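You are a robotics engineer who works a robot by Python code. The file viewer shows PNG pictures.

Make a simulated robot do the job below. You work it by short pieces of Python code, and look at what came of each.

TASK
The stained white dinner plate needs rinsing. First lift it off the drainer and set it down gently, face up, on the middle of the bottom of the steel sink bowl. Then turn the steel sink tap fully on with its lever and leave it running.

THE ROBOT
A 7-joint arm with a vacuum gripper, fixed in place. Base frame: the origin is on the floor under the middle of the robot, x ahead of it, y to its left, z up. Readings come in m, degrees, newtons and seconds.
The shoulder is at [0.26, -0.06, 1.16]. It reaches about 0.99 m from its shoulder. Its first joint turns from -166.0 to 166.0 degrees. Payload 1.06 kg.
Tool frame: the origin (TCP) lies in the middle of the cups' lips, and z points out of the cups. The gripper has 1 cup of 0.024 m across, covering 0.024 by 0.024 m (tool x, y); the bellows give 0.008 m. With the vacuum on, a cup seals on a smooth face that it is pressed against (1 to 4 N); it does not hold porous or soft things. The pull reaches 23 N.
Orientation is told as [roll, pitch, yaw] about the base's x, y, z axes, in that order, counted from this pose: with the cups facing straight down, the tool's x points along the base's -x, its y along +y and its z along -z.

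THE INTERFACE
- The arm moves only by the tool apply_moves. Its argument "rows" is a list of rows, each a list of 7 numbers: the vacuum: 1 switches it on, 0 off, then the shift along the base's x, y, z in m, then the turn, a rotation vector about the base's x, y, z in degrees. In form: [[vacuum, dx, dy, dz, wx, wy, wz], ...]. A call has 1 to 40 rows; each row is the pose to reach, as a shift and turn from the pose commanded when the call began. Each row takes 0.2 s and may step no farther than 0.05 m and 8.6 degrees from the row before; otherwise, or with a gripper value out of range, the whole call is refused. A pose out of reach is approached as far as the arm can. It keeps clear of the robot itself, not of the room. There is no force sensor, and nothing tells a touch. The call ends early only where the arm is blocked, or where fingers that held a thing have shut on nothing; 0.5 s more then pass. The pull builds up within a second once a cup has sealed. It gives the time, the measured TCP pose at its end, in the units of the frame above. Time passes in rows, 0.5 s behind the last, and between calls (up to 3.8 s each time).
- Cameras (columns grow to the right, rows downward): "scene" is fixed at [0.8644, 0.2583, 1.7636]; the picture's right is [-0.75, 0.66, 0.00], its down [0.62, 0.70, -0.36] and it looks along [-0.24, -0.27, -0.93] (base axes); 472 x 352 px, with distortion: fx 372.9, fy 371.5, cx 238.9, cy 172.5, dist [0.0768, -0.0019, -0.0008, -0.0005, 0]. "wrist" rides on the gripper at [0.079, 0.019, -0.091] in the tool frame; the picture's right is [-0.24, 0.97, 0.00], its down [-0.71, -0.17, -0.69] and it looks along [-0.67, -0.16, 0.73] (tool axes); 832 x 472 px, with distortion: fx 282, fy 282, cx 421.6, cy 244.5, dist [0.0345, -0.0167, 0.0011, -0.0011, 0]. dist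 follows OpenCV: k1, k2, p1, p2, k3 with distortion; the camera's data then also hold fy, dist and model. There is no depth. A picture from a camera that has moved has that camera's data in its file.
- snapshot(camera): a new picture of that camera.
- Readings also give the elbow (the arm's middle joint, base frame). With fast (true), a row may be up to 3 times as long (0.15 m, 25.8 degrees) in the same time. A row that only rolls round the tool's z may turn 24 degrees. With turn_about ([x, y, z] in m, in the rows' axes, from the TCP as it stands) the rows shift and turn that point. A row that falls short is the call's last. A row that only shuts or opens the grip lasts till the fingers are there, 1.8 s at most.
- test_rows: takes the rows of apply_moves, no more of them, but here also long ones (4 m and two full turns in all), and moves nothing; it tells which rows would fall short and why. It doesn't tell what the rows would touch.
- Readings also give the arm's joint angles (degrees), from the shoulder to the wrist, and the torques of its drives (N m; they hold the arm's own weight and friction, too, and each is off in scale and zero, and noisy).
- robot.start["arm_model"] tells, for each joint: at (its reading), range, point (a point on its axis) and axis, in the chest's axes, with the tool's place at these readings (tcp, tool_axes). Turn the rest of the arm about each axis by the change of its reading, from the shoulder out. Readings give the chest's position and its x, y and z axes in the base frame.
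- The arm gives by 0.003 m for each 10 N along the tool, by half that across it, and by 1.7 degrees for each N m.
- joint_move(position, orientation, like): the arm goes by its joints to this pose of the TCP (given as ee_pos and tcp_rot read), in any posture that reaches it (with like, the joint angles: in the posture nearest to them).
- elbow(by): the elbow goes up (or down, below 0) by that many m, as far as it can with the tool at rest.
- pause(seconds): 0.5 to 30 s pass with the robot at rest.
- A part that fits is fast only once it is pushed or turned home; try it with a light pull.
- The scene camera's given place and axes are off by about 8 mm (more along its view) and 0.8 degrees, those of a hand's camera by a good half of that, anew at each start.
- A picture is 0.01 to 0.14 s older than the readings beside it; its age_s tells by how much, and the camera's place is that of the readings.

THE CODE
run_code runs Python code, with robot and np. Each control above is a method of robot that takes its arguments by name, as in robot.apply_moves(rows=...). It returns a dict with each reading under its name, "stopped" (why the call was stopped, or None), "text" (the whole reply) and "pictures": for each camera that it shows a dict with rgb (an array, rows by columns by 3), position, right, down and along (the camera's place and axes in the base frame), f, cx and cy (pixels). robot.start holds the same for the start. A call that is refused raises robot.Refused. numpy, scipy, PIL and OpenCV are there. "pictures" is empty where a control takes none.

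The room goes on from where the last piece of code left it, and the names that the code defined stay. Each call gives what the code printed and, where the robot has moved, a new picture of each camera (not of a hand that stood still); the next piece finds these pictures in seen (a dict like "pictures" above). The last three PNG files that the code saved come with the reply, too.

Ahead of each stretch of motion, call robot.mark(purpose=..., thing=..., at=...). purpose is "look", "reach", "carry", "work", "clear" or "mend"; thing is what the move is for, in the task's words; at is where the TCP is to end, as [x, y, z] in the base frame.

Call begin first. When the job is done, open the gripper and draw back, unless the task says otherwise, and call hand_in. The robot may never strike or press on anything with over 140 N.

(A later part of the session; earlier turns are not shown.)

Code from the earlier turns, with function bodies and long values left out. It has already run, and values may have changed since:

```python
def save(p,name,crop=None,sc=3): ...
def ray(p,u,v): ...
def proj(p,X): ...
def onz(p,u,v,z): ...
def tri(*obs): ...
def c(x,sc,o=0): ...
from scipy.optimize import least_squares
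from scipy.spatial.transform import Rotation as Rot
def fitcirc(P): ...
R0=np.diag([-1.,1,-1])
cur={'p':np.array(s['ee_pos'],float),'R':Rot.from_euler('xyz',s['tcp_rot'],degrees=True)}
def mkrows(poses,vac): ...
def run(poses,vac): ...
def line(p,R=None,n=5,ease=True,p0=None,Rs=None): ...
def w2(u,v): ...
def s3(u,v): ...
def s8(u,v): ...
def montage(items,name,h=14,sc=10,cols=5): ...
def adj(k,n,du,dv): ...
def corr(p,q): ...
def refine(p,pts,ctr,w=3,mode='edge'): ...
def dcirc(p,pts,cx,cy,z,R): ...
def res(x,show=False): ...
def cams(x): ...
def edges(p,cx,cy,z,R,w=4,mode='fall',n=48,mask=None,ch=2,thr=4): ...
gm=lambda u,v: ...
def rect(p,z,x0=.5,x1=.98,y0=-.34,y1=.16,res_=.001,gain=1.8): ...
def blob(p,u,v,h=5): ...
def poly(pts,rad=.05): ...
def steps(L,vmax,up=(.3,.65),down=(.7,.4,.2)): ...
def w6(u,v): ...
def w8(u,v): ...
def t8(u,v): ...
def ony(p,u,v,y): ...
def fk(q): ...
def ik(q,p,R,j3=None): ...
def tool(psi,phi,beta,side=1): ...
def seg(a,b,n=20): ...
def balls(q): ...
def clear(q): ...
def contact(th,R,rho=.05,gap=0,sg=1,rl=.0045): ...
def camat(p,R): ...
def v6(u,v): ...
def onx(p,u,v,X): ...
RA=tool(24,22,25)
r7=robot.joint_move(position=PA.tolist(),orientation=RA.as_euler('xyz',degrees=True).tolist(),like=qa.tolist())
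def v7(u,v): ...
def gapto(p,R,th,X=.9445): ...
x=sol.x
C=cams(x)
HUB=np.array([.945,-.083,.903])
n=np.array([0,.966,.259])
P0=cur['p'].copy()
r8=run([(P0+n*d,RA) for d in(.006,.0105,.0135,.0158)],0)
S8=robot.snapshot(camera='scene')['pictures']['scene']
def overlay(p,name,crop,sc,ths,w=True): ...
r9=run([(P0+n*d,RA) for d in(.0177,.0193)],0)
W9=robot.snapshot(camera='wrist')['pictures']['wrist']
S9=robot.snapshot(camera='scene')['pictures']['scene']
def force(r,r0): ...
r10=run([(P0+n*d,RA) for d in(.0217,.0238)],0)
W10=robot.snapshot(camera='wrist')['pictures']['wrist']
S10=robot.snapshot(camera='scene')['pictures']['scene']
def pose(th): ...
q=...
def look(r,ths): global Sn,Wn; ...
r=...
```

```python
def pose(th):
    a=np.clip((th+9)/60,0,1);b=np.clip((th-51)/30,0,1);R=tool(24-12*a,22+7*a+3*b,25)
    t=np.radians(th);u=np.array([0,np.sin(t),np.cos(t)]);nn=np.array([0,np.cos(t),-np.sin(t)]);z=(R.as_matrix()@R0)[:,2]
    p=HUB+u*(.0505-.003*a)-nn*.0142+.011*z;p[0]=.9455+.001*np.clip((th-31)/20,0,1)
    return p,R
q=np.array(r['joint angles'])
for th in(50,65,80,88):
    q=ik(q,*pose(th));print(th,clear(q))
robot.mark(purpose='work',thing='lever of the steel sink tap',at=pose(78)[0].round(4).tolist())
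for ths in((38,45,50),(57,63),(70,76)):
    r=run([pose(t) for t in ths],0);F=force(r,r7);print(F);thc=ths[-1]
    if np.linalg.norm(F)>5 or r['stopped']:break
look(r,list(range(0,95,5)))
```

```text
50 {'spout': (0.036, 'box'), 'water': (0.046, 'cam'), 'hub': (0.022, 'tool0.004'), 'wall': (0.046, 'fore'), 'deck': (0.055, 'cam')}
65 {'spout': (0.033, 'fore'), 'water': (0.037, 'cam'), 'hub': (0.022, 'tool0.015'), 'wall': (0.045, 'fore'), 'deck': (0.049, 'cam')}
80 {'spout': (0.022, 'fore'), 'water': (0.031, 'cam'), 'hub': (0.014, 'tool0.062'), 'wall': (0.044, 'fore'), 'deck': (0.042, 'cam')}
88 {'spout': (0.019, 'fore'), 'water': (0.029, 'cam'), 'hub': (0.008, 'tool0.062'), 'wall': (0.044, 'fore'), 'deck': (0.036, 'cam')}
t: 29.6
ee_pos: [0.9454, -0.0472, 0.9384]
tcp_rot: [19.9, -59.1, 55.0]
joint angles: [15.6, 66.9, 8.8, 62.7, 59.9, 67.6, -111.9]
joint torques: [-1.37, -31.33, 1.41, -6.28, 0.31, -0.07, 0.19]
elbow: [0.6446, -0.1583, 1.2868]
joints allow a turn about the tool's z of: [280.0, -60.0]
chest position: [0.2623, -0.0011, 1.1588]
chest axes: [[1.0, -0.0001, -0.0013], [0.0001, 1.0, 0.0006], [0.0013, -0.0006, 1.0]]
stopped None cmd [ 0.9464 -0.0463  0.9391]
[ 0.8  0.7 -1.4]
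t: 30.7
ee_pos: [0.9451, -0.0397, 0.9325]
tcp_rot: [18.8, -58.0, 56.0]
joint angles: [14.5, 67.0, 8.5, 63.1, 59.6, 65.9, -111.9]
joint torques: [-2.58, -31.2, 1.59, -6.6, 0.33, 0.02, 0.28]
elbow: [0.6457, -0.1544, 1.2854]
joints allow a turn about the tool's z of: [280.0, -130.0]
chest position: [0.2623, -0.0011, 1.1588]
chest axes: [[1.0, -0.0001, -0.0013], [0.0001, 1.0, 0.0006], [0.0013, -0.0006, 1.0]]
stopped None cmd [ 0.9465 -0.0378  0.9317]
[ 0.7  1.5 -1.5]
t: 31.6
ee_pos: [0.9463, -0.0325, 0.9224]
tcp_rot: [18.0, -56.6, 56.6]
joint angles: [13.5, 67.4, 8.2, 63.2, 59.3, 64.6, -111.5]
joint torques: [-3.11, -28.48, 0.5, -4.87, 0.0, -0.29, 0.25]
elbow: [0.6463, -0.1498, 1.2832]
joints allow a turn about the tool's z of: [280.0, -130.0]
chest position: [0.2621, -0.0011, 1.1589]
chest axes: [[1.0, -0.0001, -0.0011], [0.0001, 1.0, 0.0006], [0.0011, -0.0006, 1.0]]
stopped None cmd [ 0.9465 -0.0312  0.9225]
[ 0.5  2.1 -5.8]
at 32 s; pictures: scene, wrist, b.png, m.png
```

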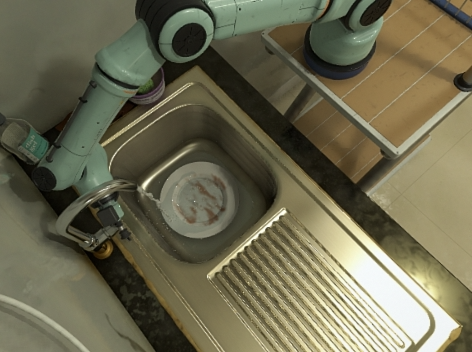

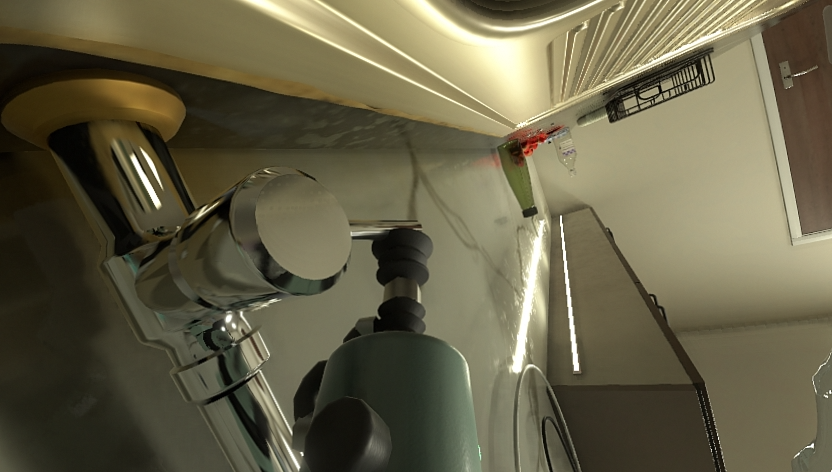

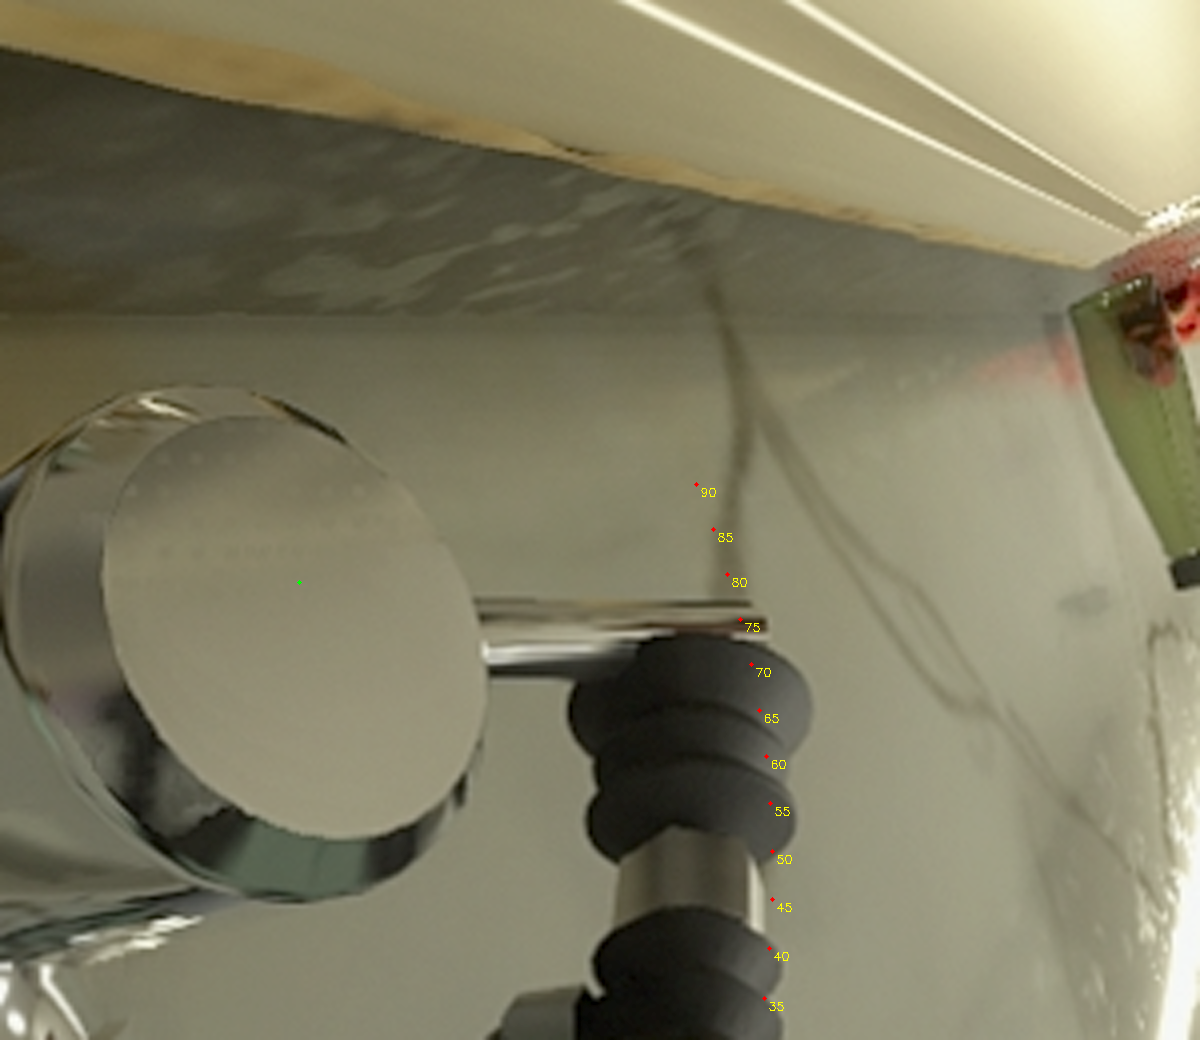

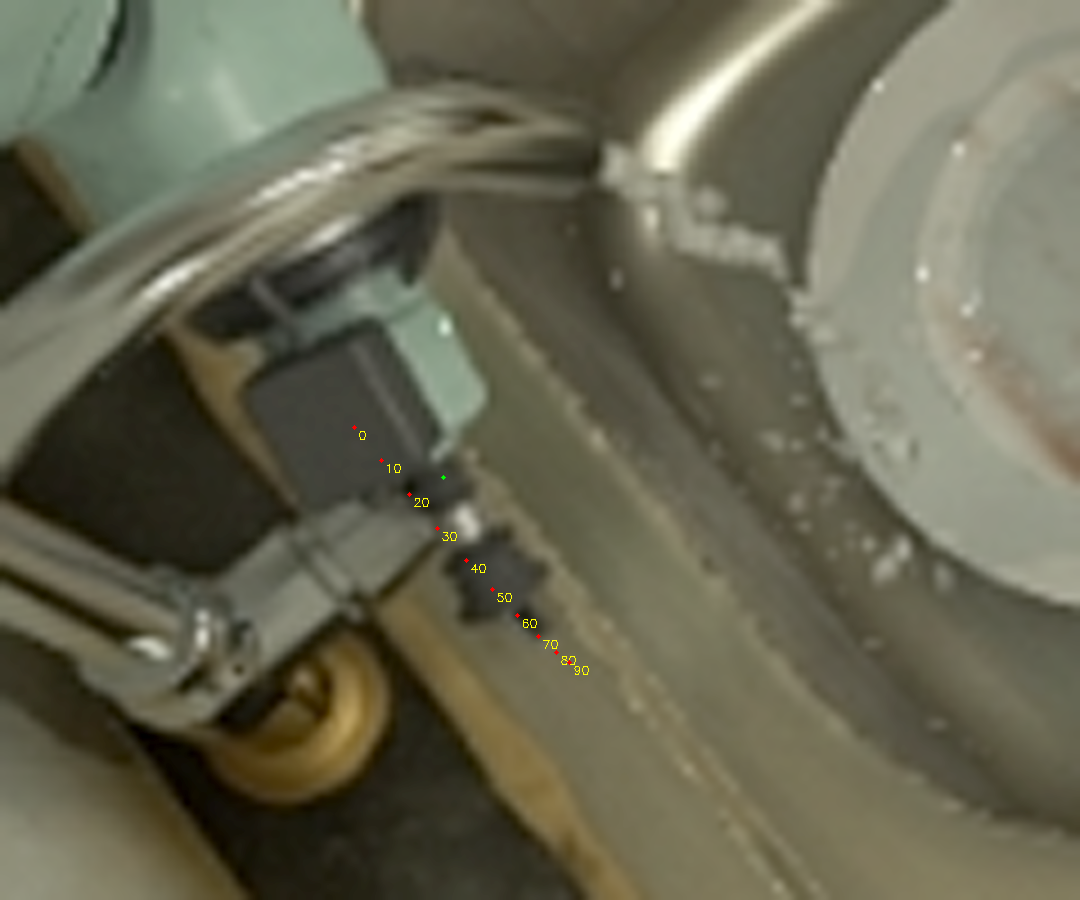

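```python
pc=corr(Wn,x[6:12]);vv=lambda u,v:(c(u,4,230),c(v,4,70))
a=onx(pc,*vv(485,637),.946);b=onx(pc,*vv(762,630),.944);h=onx(pc,*vv(303,620),.9405)
print(a,b,h,np.degrees(np.arctan2(*(b-a)[1:])),np.degrees(np.arctan2(*(b-h)[1:])))
Wstop=Wn;rstop=r
PE=np.array([.79,-.19,1.0]);RE=tool(25,48,25)
f,L=poly([cur['p'],[.946,-.052,.95],[.938,-.155,.965],PE],[.015,.05])
ss=steps(L,.034,(.25,.6),(.7,.35));q=np.array(r['joint angles']);plan=[]
w=(RE*cur['R'].inv()).as_rotvec()
BT=seg([.995,-.405,.84],[.988,-.402,1.02])
for t in ss:
    a_=np.clip((t-.06)/(L-.06),0,1);R=Rot.from_rotvec(w*a_)*cur['R'];p=f(t);plan.append((p,R));q=ik(q,p,R);B=balls(q)
    print(p.round(3),q.round(),{k:v[0] for k,v in clear(q).items()},'bottle',round(min(np.linalg.norm(BT-c_,axis=1).min()-r_-.04 for c_,r_,l in B),3),'side',round(min(c_[1]+.443-r_ for c_,r_,l in B),3))
print(robot.test_rows(rows=mkrows(plan,0))['text'])
```

```text
[ 0.946  -0.0625  0.9103] [ 0.944  -0.0204  0.921 ] [ 0.9405 -0.0839  0.9053] 75.73982106899038 76.11246604486243
[ 0.946 -0.036  0.929] [  14.   67.    8.   63.   59.   65. -111.] {'spout': 0.029, 'water': 0.037, 'hub': 0.022, 'wall': 0.045, 'deck': 0.05} bottle 0.124 side 0.184
[ 0.946 -0.048  0.943] [  15.   66.    8.   63.   58.   67. -110.] {'spout': 0.035, 'water': 0.046, 'hub': 0.025, 'wall': 0.046, 'deck': 0.064} bottle 0.113 side 0.172
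[ 0.944 -0.077  0.954] [  17.   66.    7.   62.   57.   69. -110.] {'spout': 0.042, 'water': 0.058, 'hub': 0.025, 'wall': 0.048, 'deck': 0.075} bottle 0.089 side 0.143
[ 0.942 -0.108  0.958] [  18.   65.    5.   62.   56.   70. -109.] {'spout': 0.05, 'water': 0.065, 'hub': 0.036, 'wall': 0.054, 'deck': 0.083} bottle 0.073 side 0.116
[ 0.932 -0.138  0.964] [  19.   63.    4.   64.   56.   69. -109.] {'spout': 0.072, 'water': 0.072, 'hub': 0.058, 'wall': 0.065, 'deck': 0.093} bottle 0.068 side 0.092
[ 0.911 -0.159  0.971] [  20.   59.    2.   69.   56.   68. -110.] {'spout': 0.074, 'water': 0.073, 'hub': 0.083, 'wall': 0.088, 'deck': 0.105} bottle 0.082 side 0.077
[ 0.881 -0.168  0.978] [  21.   55.    1.   77.   56.   65. -112.] {'spout': 0.069, 'water': 0.072, 'hub': 0.105, 'wall': 0.117, 'deck': 0.117} bottle 0.109 side 0.075
[ 0.851 -0.175  0.985] [  21.   51.   -1.   84.   56.   62. -114.] {'spout': 0.073, 'water': 0.078, 'hub': 0.13, 'wall': 0.147, 'deck': 0.129} bottle 0.135 side 0.075
[ 0.821 -0.183  0.993] [  21.   47.   -2.   90.   57.   59. -116.] {'spout': 0.086, 'water': 0.092, 'hub': 0.157, 'wall': 0.177, 'deck': 0.141} bottle 0.159 side 0.076
[ 0.8   -0.188  0.998] [  21.   44.   -3.   95.   57.   57. -117.] {'spout': 0.099, 'water': 0.106, 'hub': 0.176, 'wall': 0.198, 'deck': 0.15} bottle 0.178 side 0.076
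[ 0.79 -0.19  1.  ] [  21.   43.   -3.   97.   57.   56. -117.] {'spout': 0.107, 'water': 0.113, 'hub': 0.186, 'wall': 0.209, 'deck': 0.154} bottle 0.187 side 0.076
every row is in reach
at 37 s; pictures: scene, wrist
```

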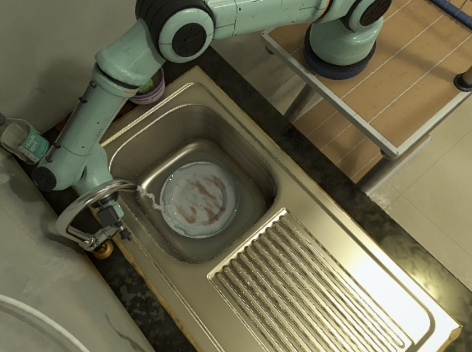

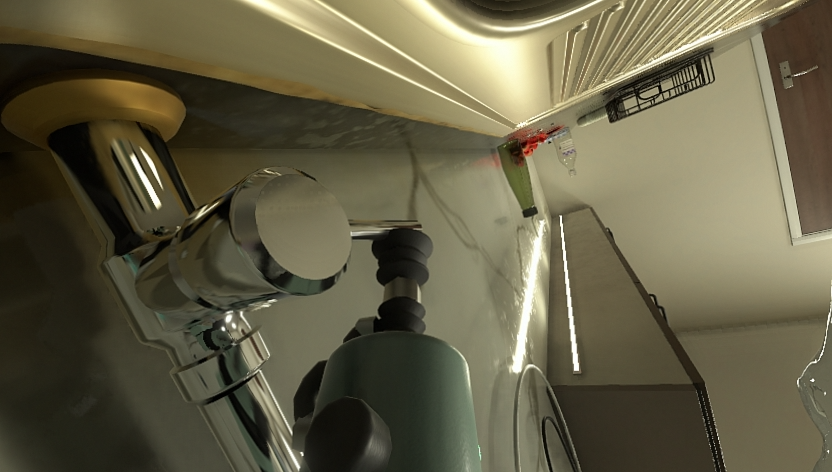

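```python
robot.mark(purpose='clear',thing='lever of the steel sink tap',at=PE.tolist())
r=run(plan,0)
Wn=robot.snapshot(camera='wrist')['pictures']['wrist'];Sn=robot.snapshot(camera='scene')['pictures']['scene']
u,v=proj(corr(Wn,x[6:12]),HUB)[0].astype(int);print(u,v)
overlay(Wn,'b.png',(max(u-80,0),max(v-80,0),u+160,v+120),4,[-15,30,60,75,90]);overlay(Sn,'m.png',(0,40,300,290),4,[-15,75],False)
pts=edges(corr(Sn,x[:6]),.733,-.087,.644,.1242,w=3,n=40);q=least_squares(lambda q:dcirc(C['S6'],pts,*q,.644,.1242),[.733,-.087],loss='soft_l1',x_scale=.01);print('plate',q.x,np.median(abs(q.fun)))
```

```text
t: 39.5
ee_pos: [0.7907, -0.1903, 0.9996]
tcp_rot: [10.6, -41.0, 49.5]
joint angles: [20.6, 43.1, -4.5, 96.5, 57.6, 57.2, -117.6]
joint torques: [-1.04, -25.39, -1.75, -5.97, -0.04, 0.14, 0.3]
elbow: [0.554, -0.1718, 1.436]
joints allow a turn about the tool's z of: [300.0, -150.0]
chest position: [0.2622, -0.0012, 1.1589]
chest axes: [[1.0, 0.0, -0.0012], [0.0, 1.0, 0.0007], [0.0012, -0.0007, 1.0]]
stopped None cmd [ 0.79 -0.19  1.  ]
360 194
plate [ 0.73258264 -0.08747608] 0.6306576237518923
at 40 s; pictures: scene, wrist, b.png, m.png
```

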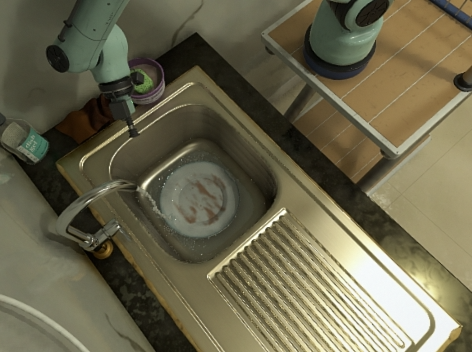

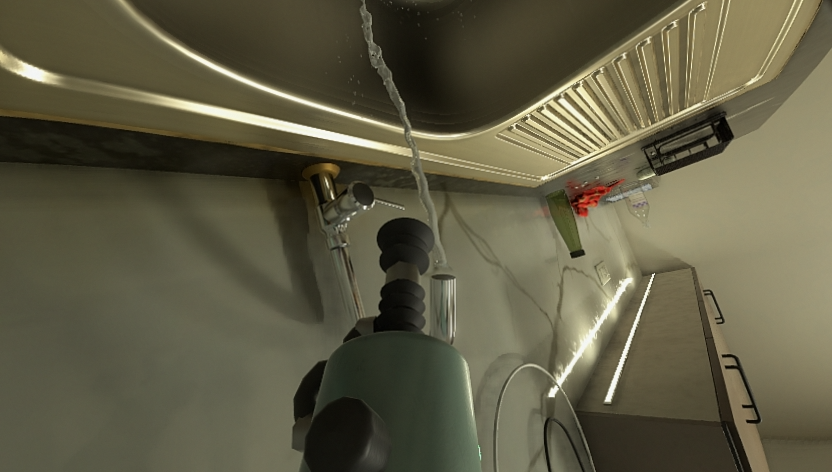

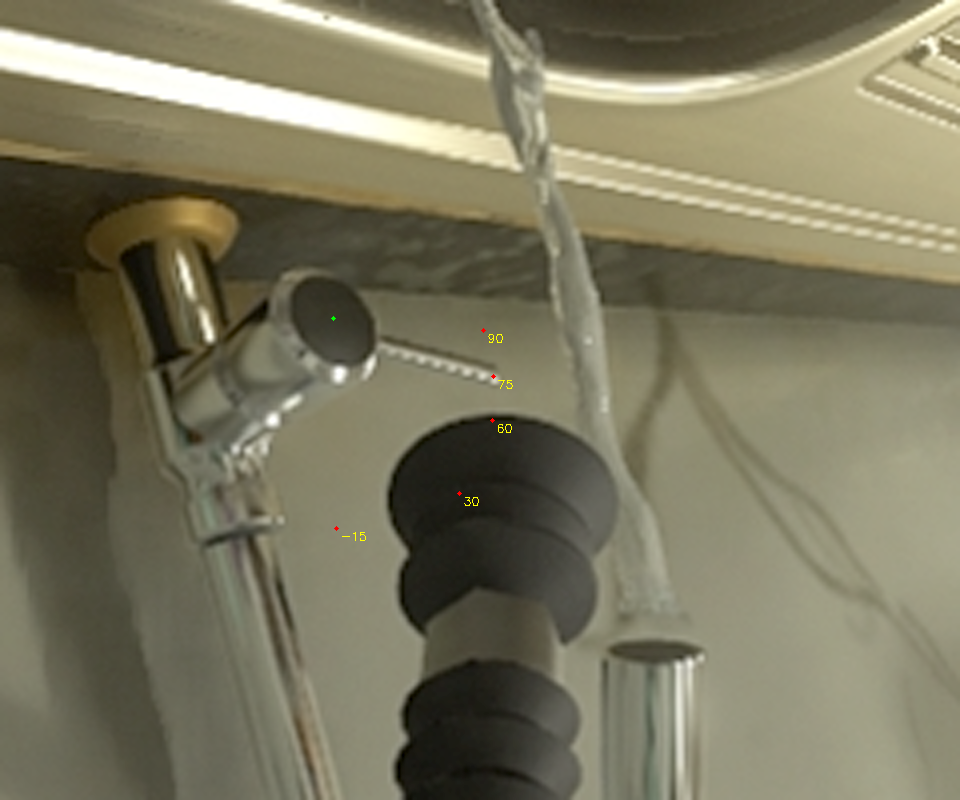

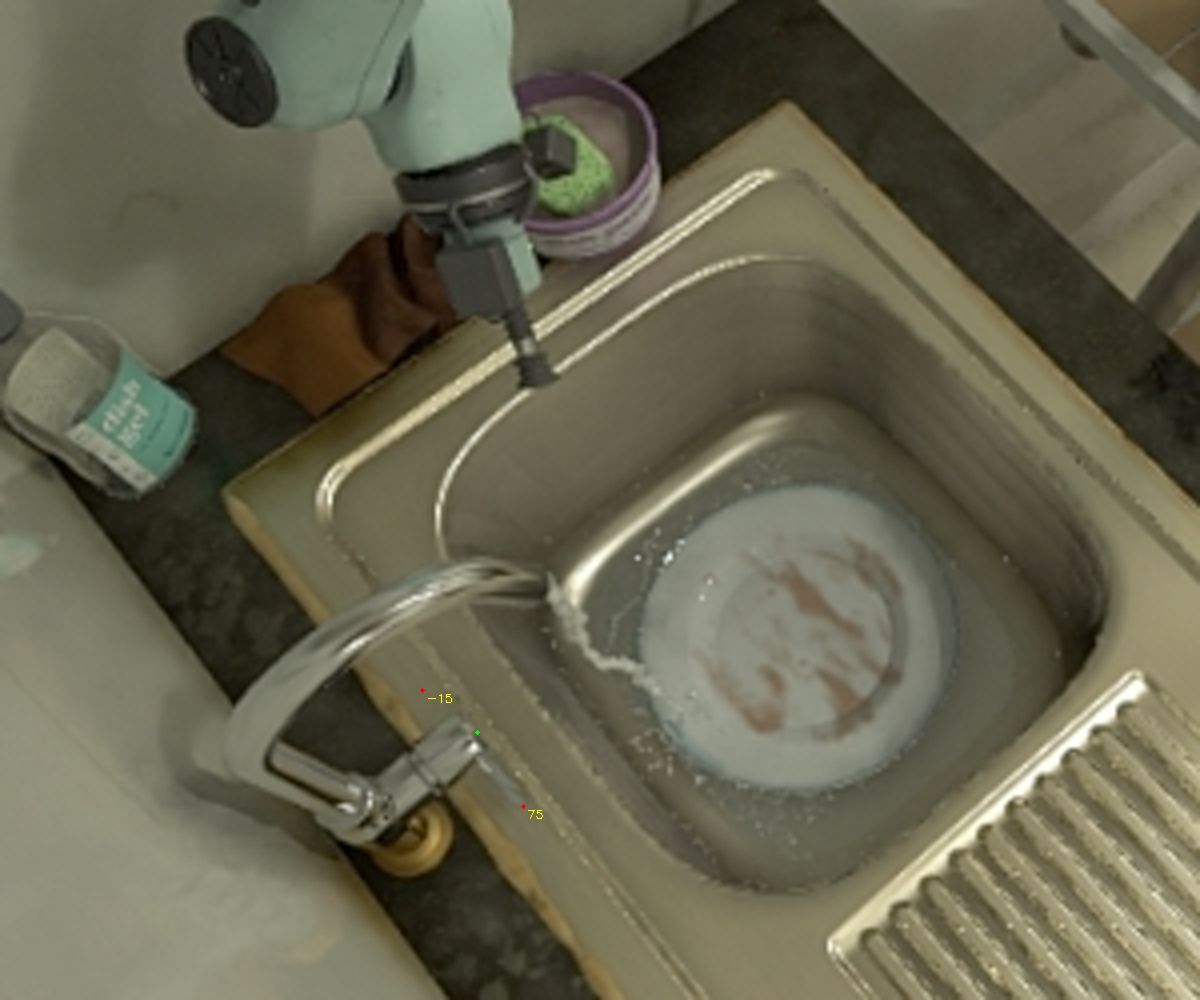

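Request:
hand_in()

```text
Handed in.
```

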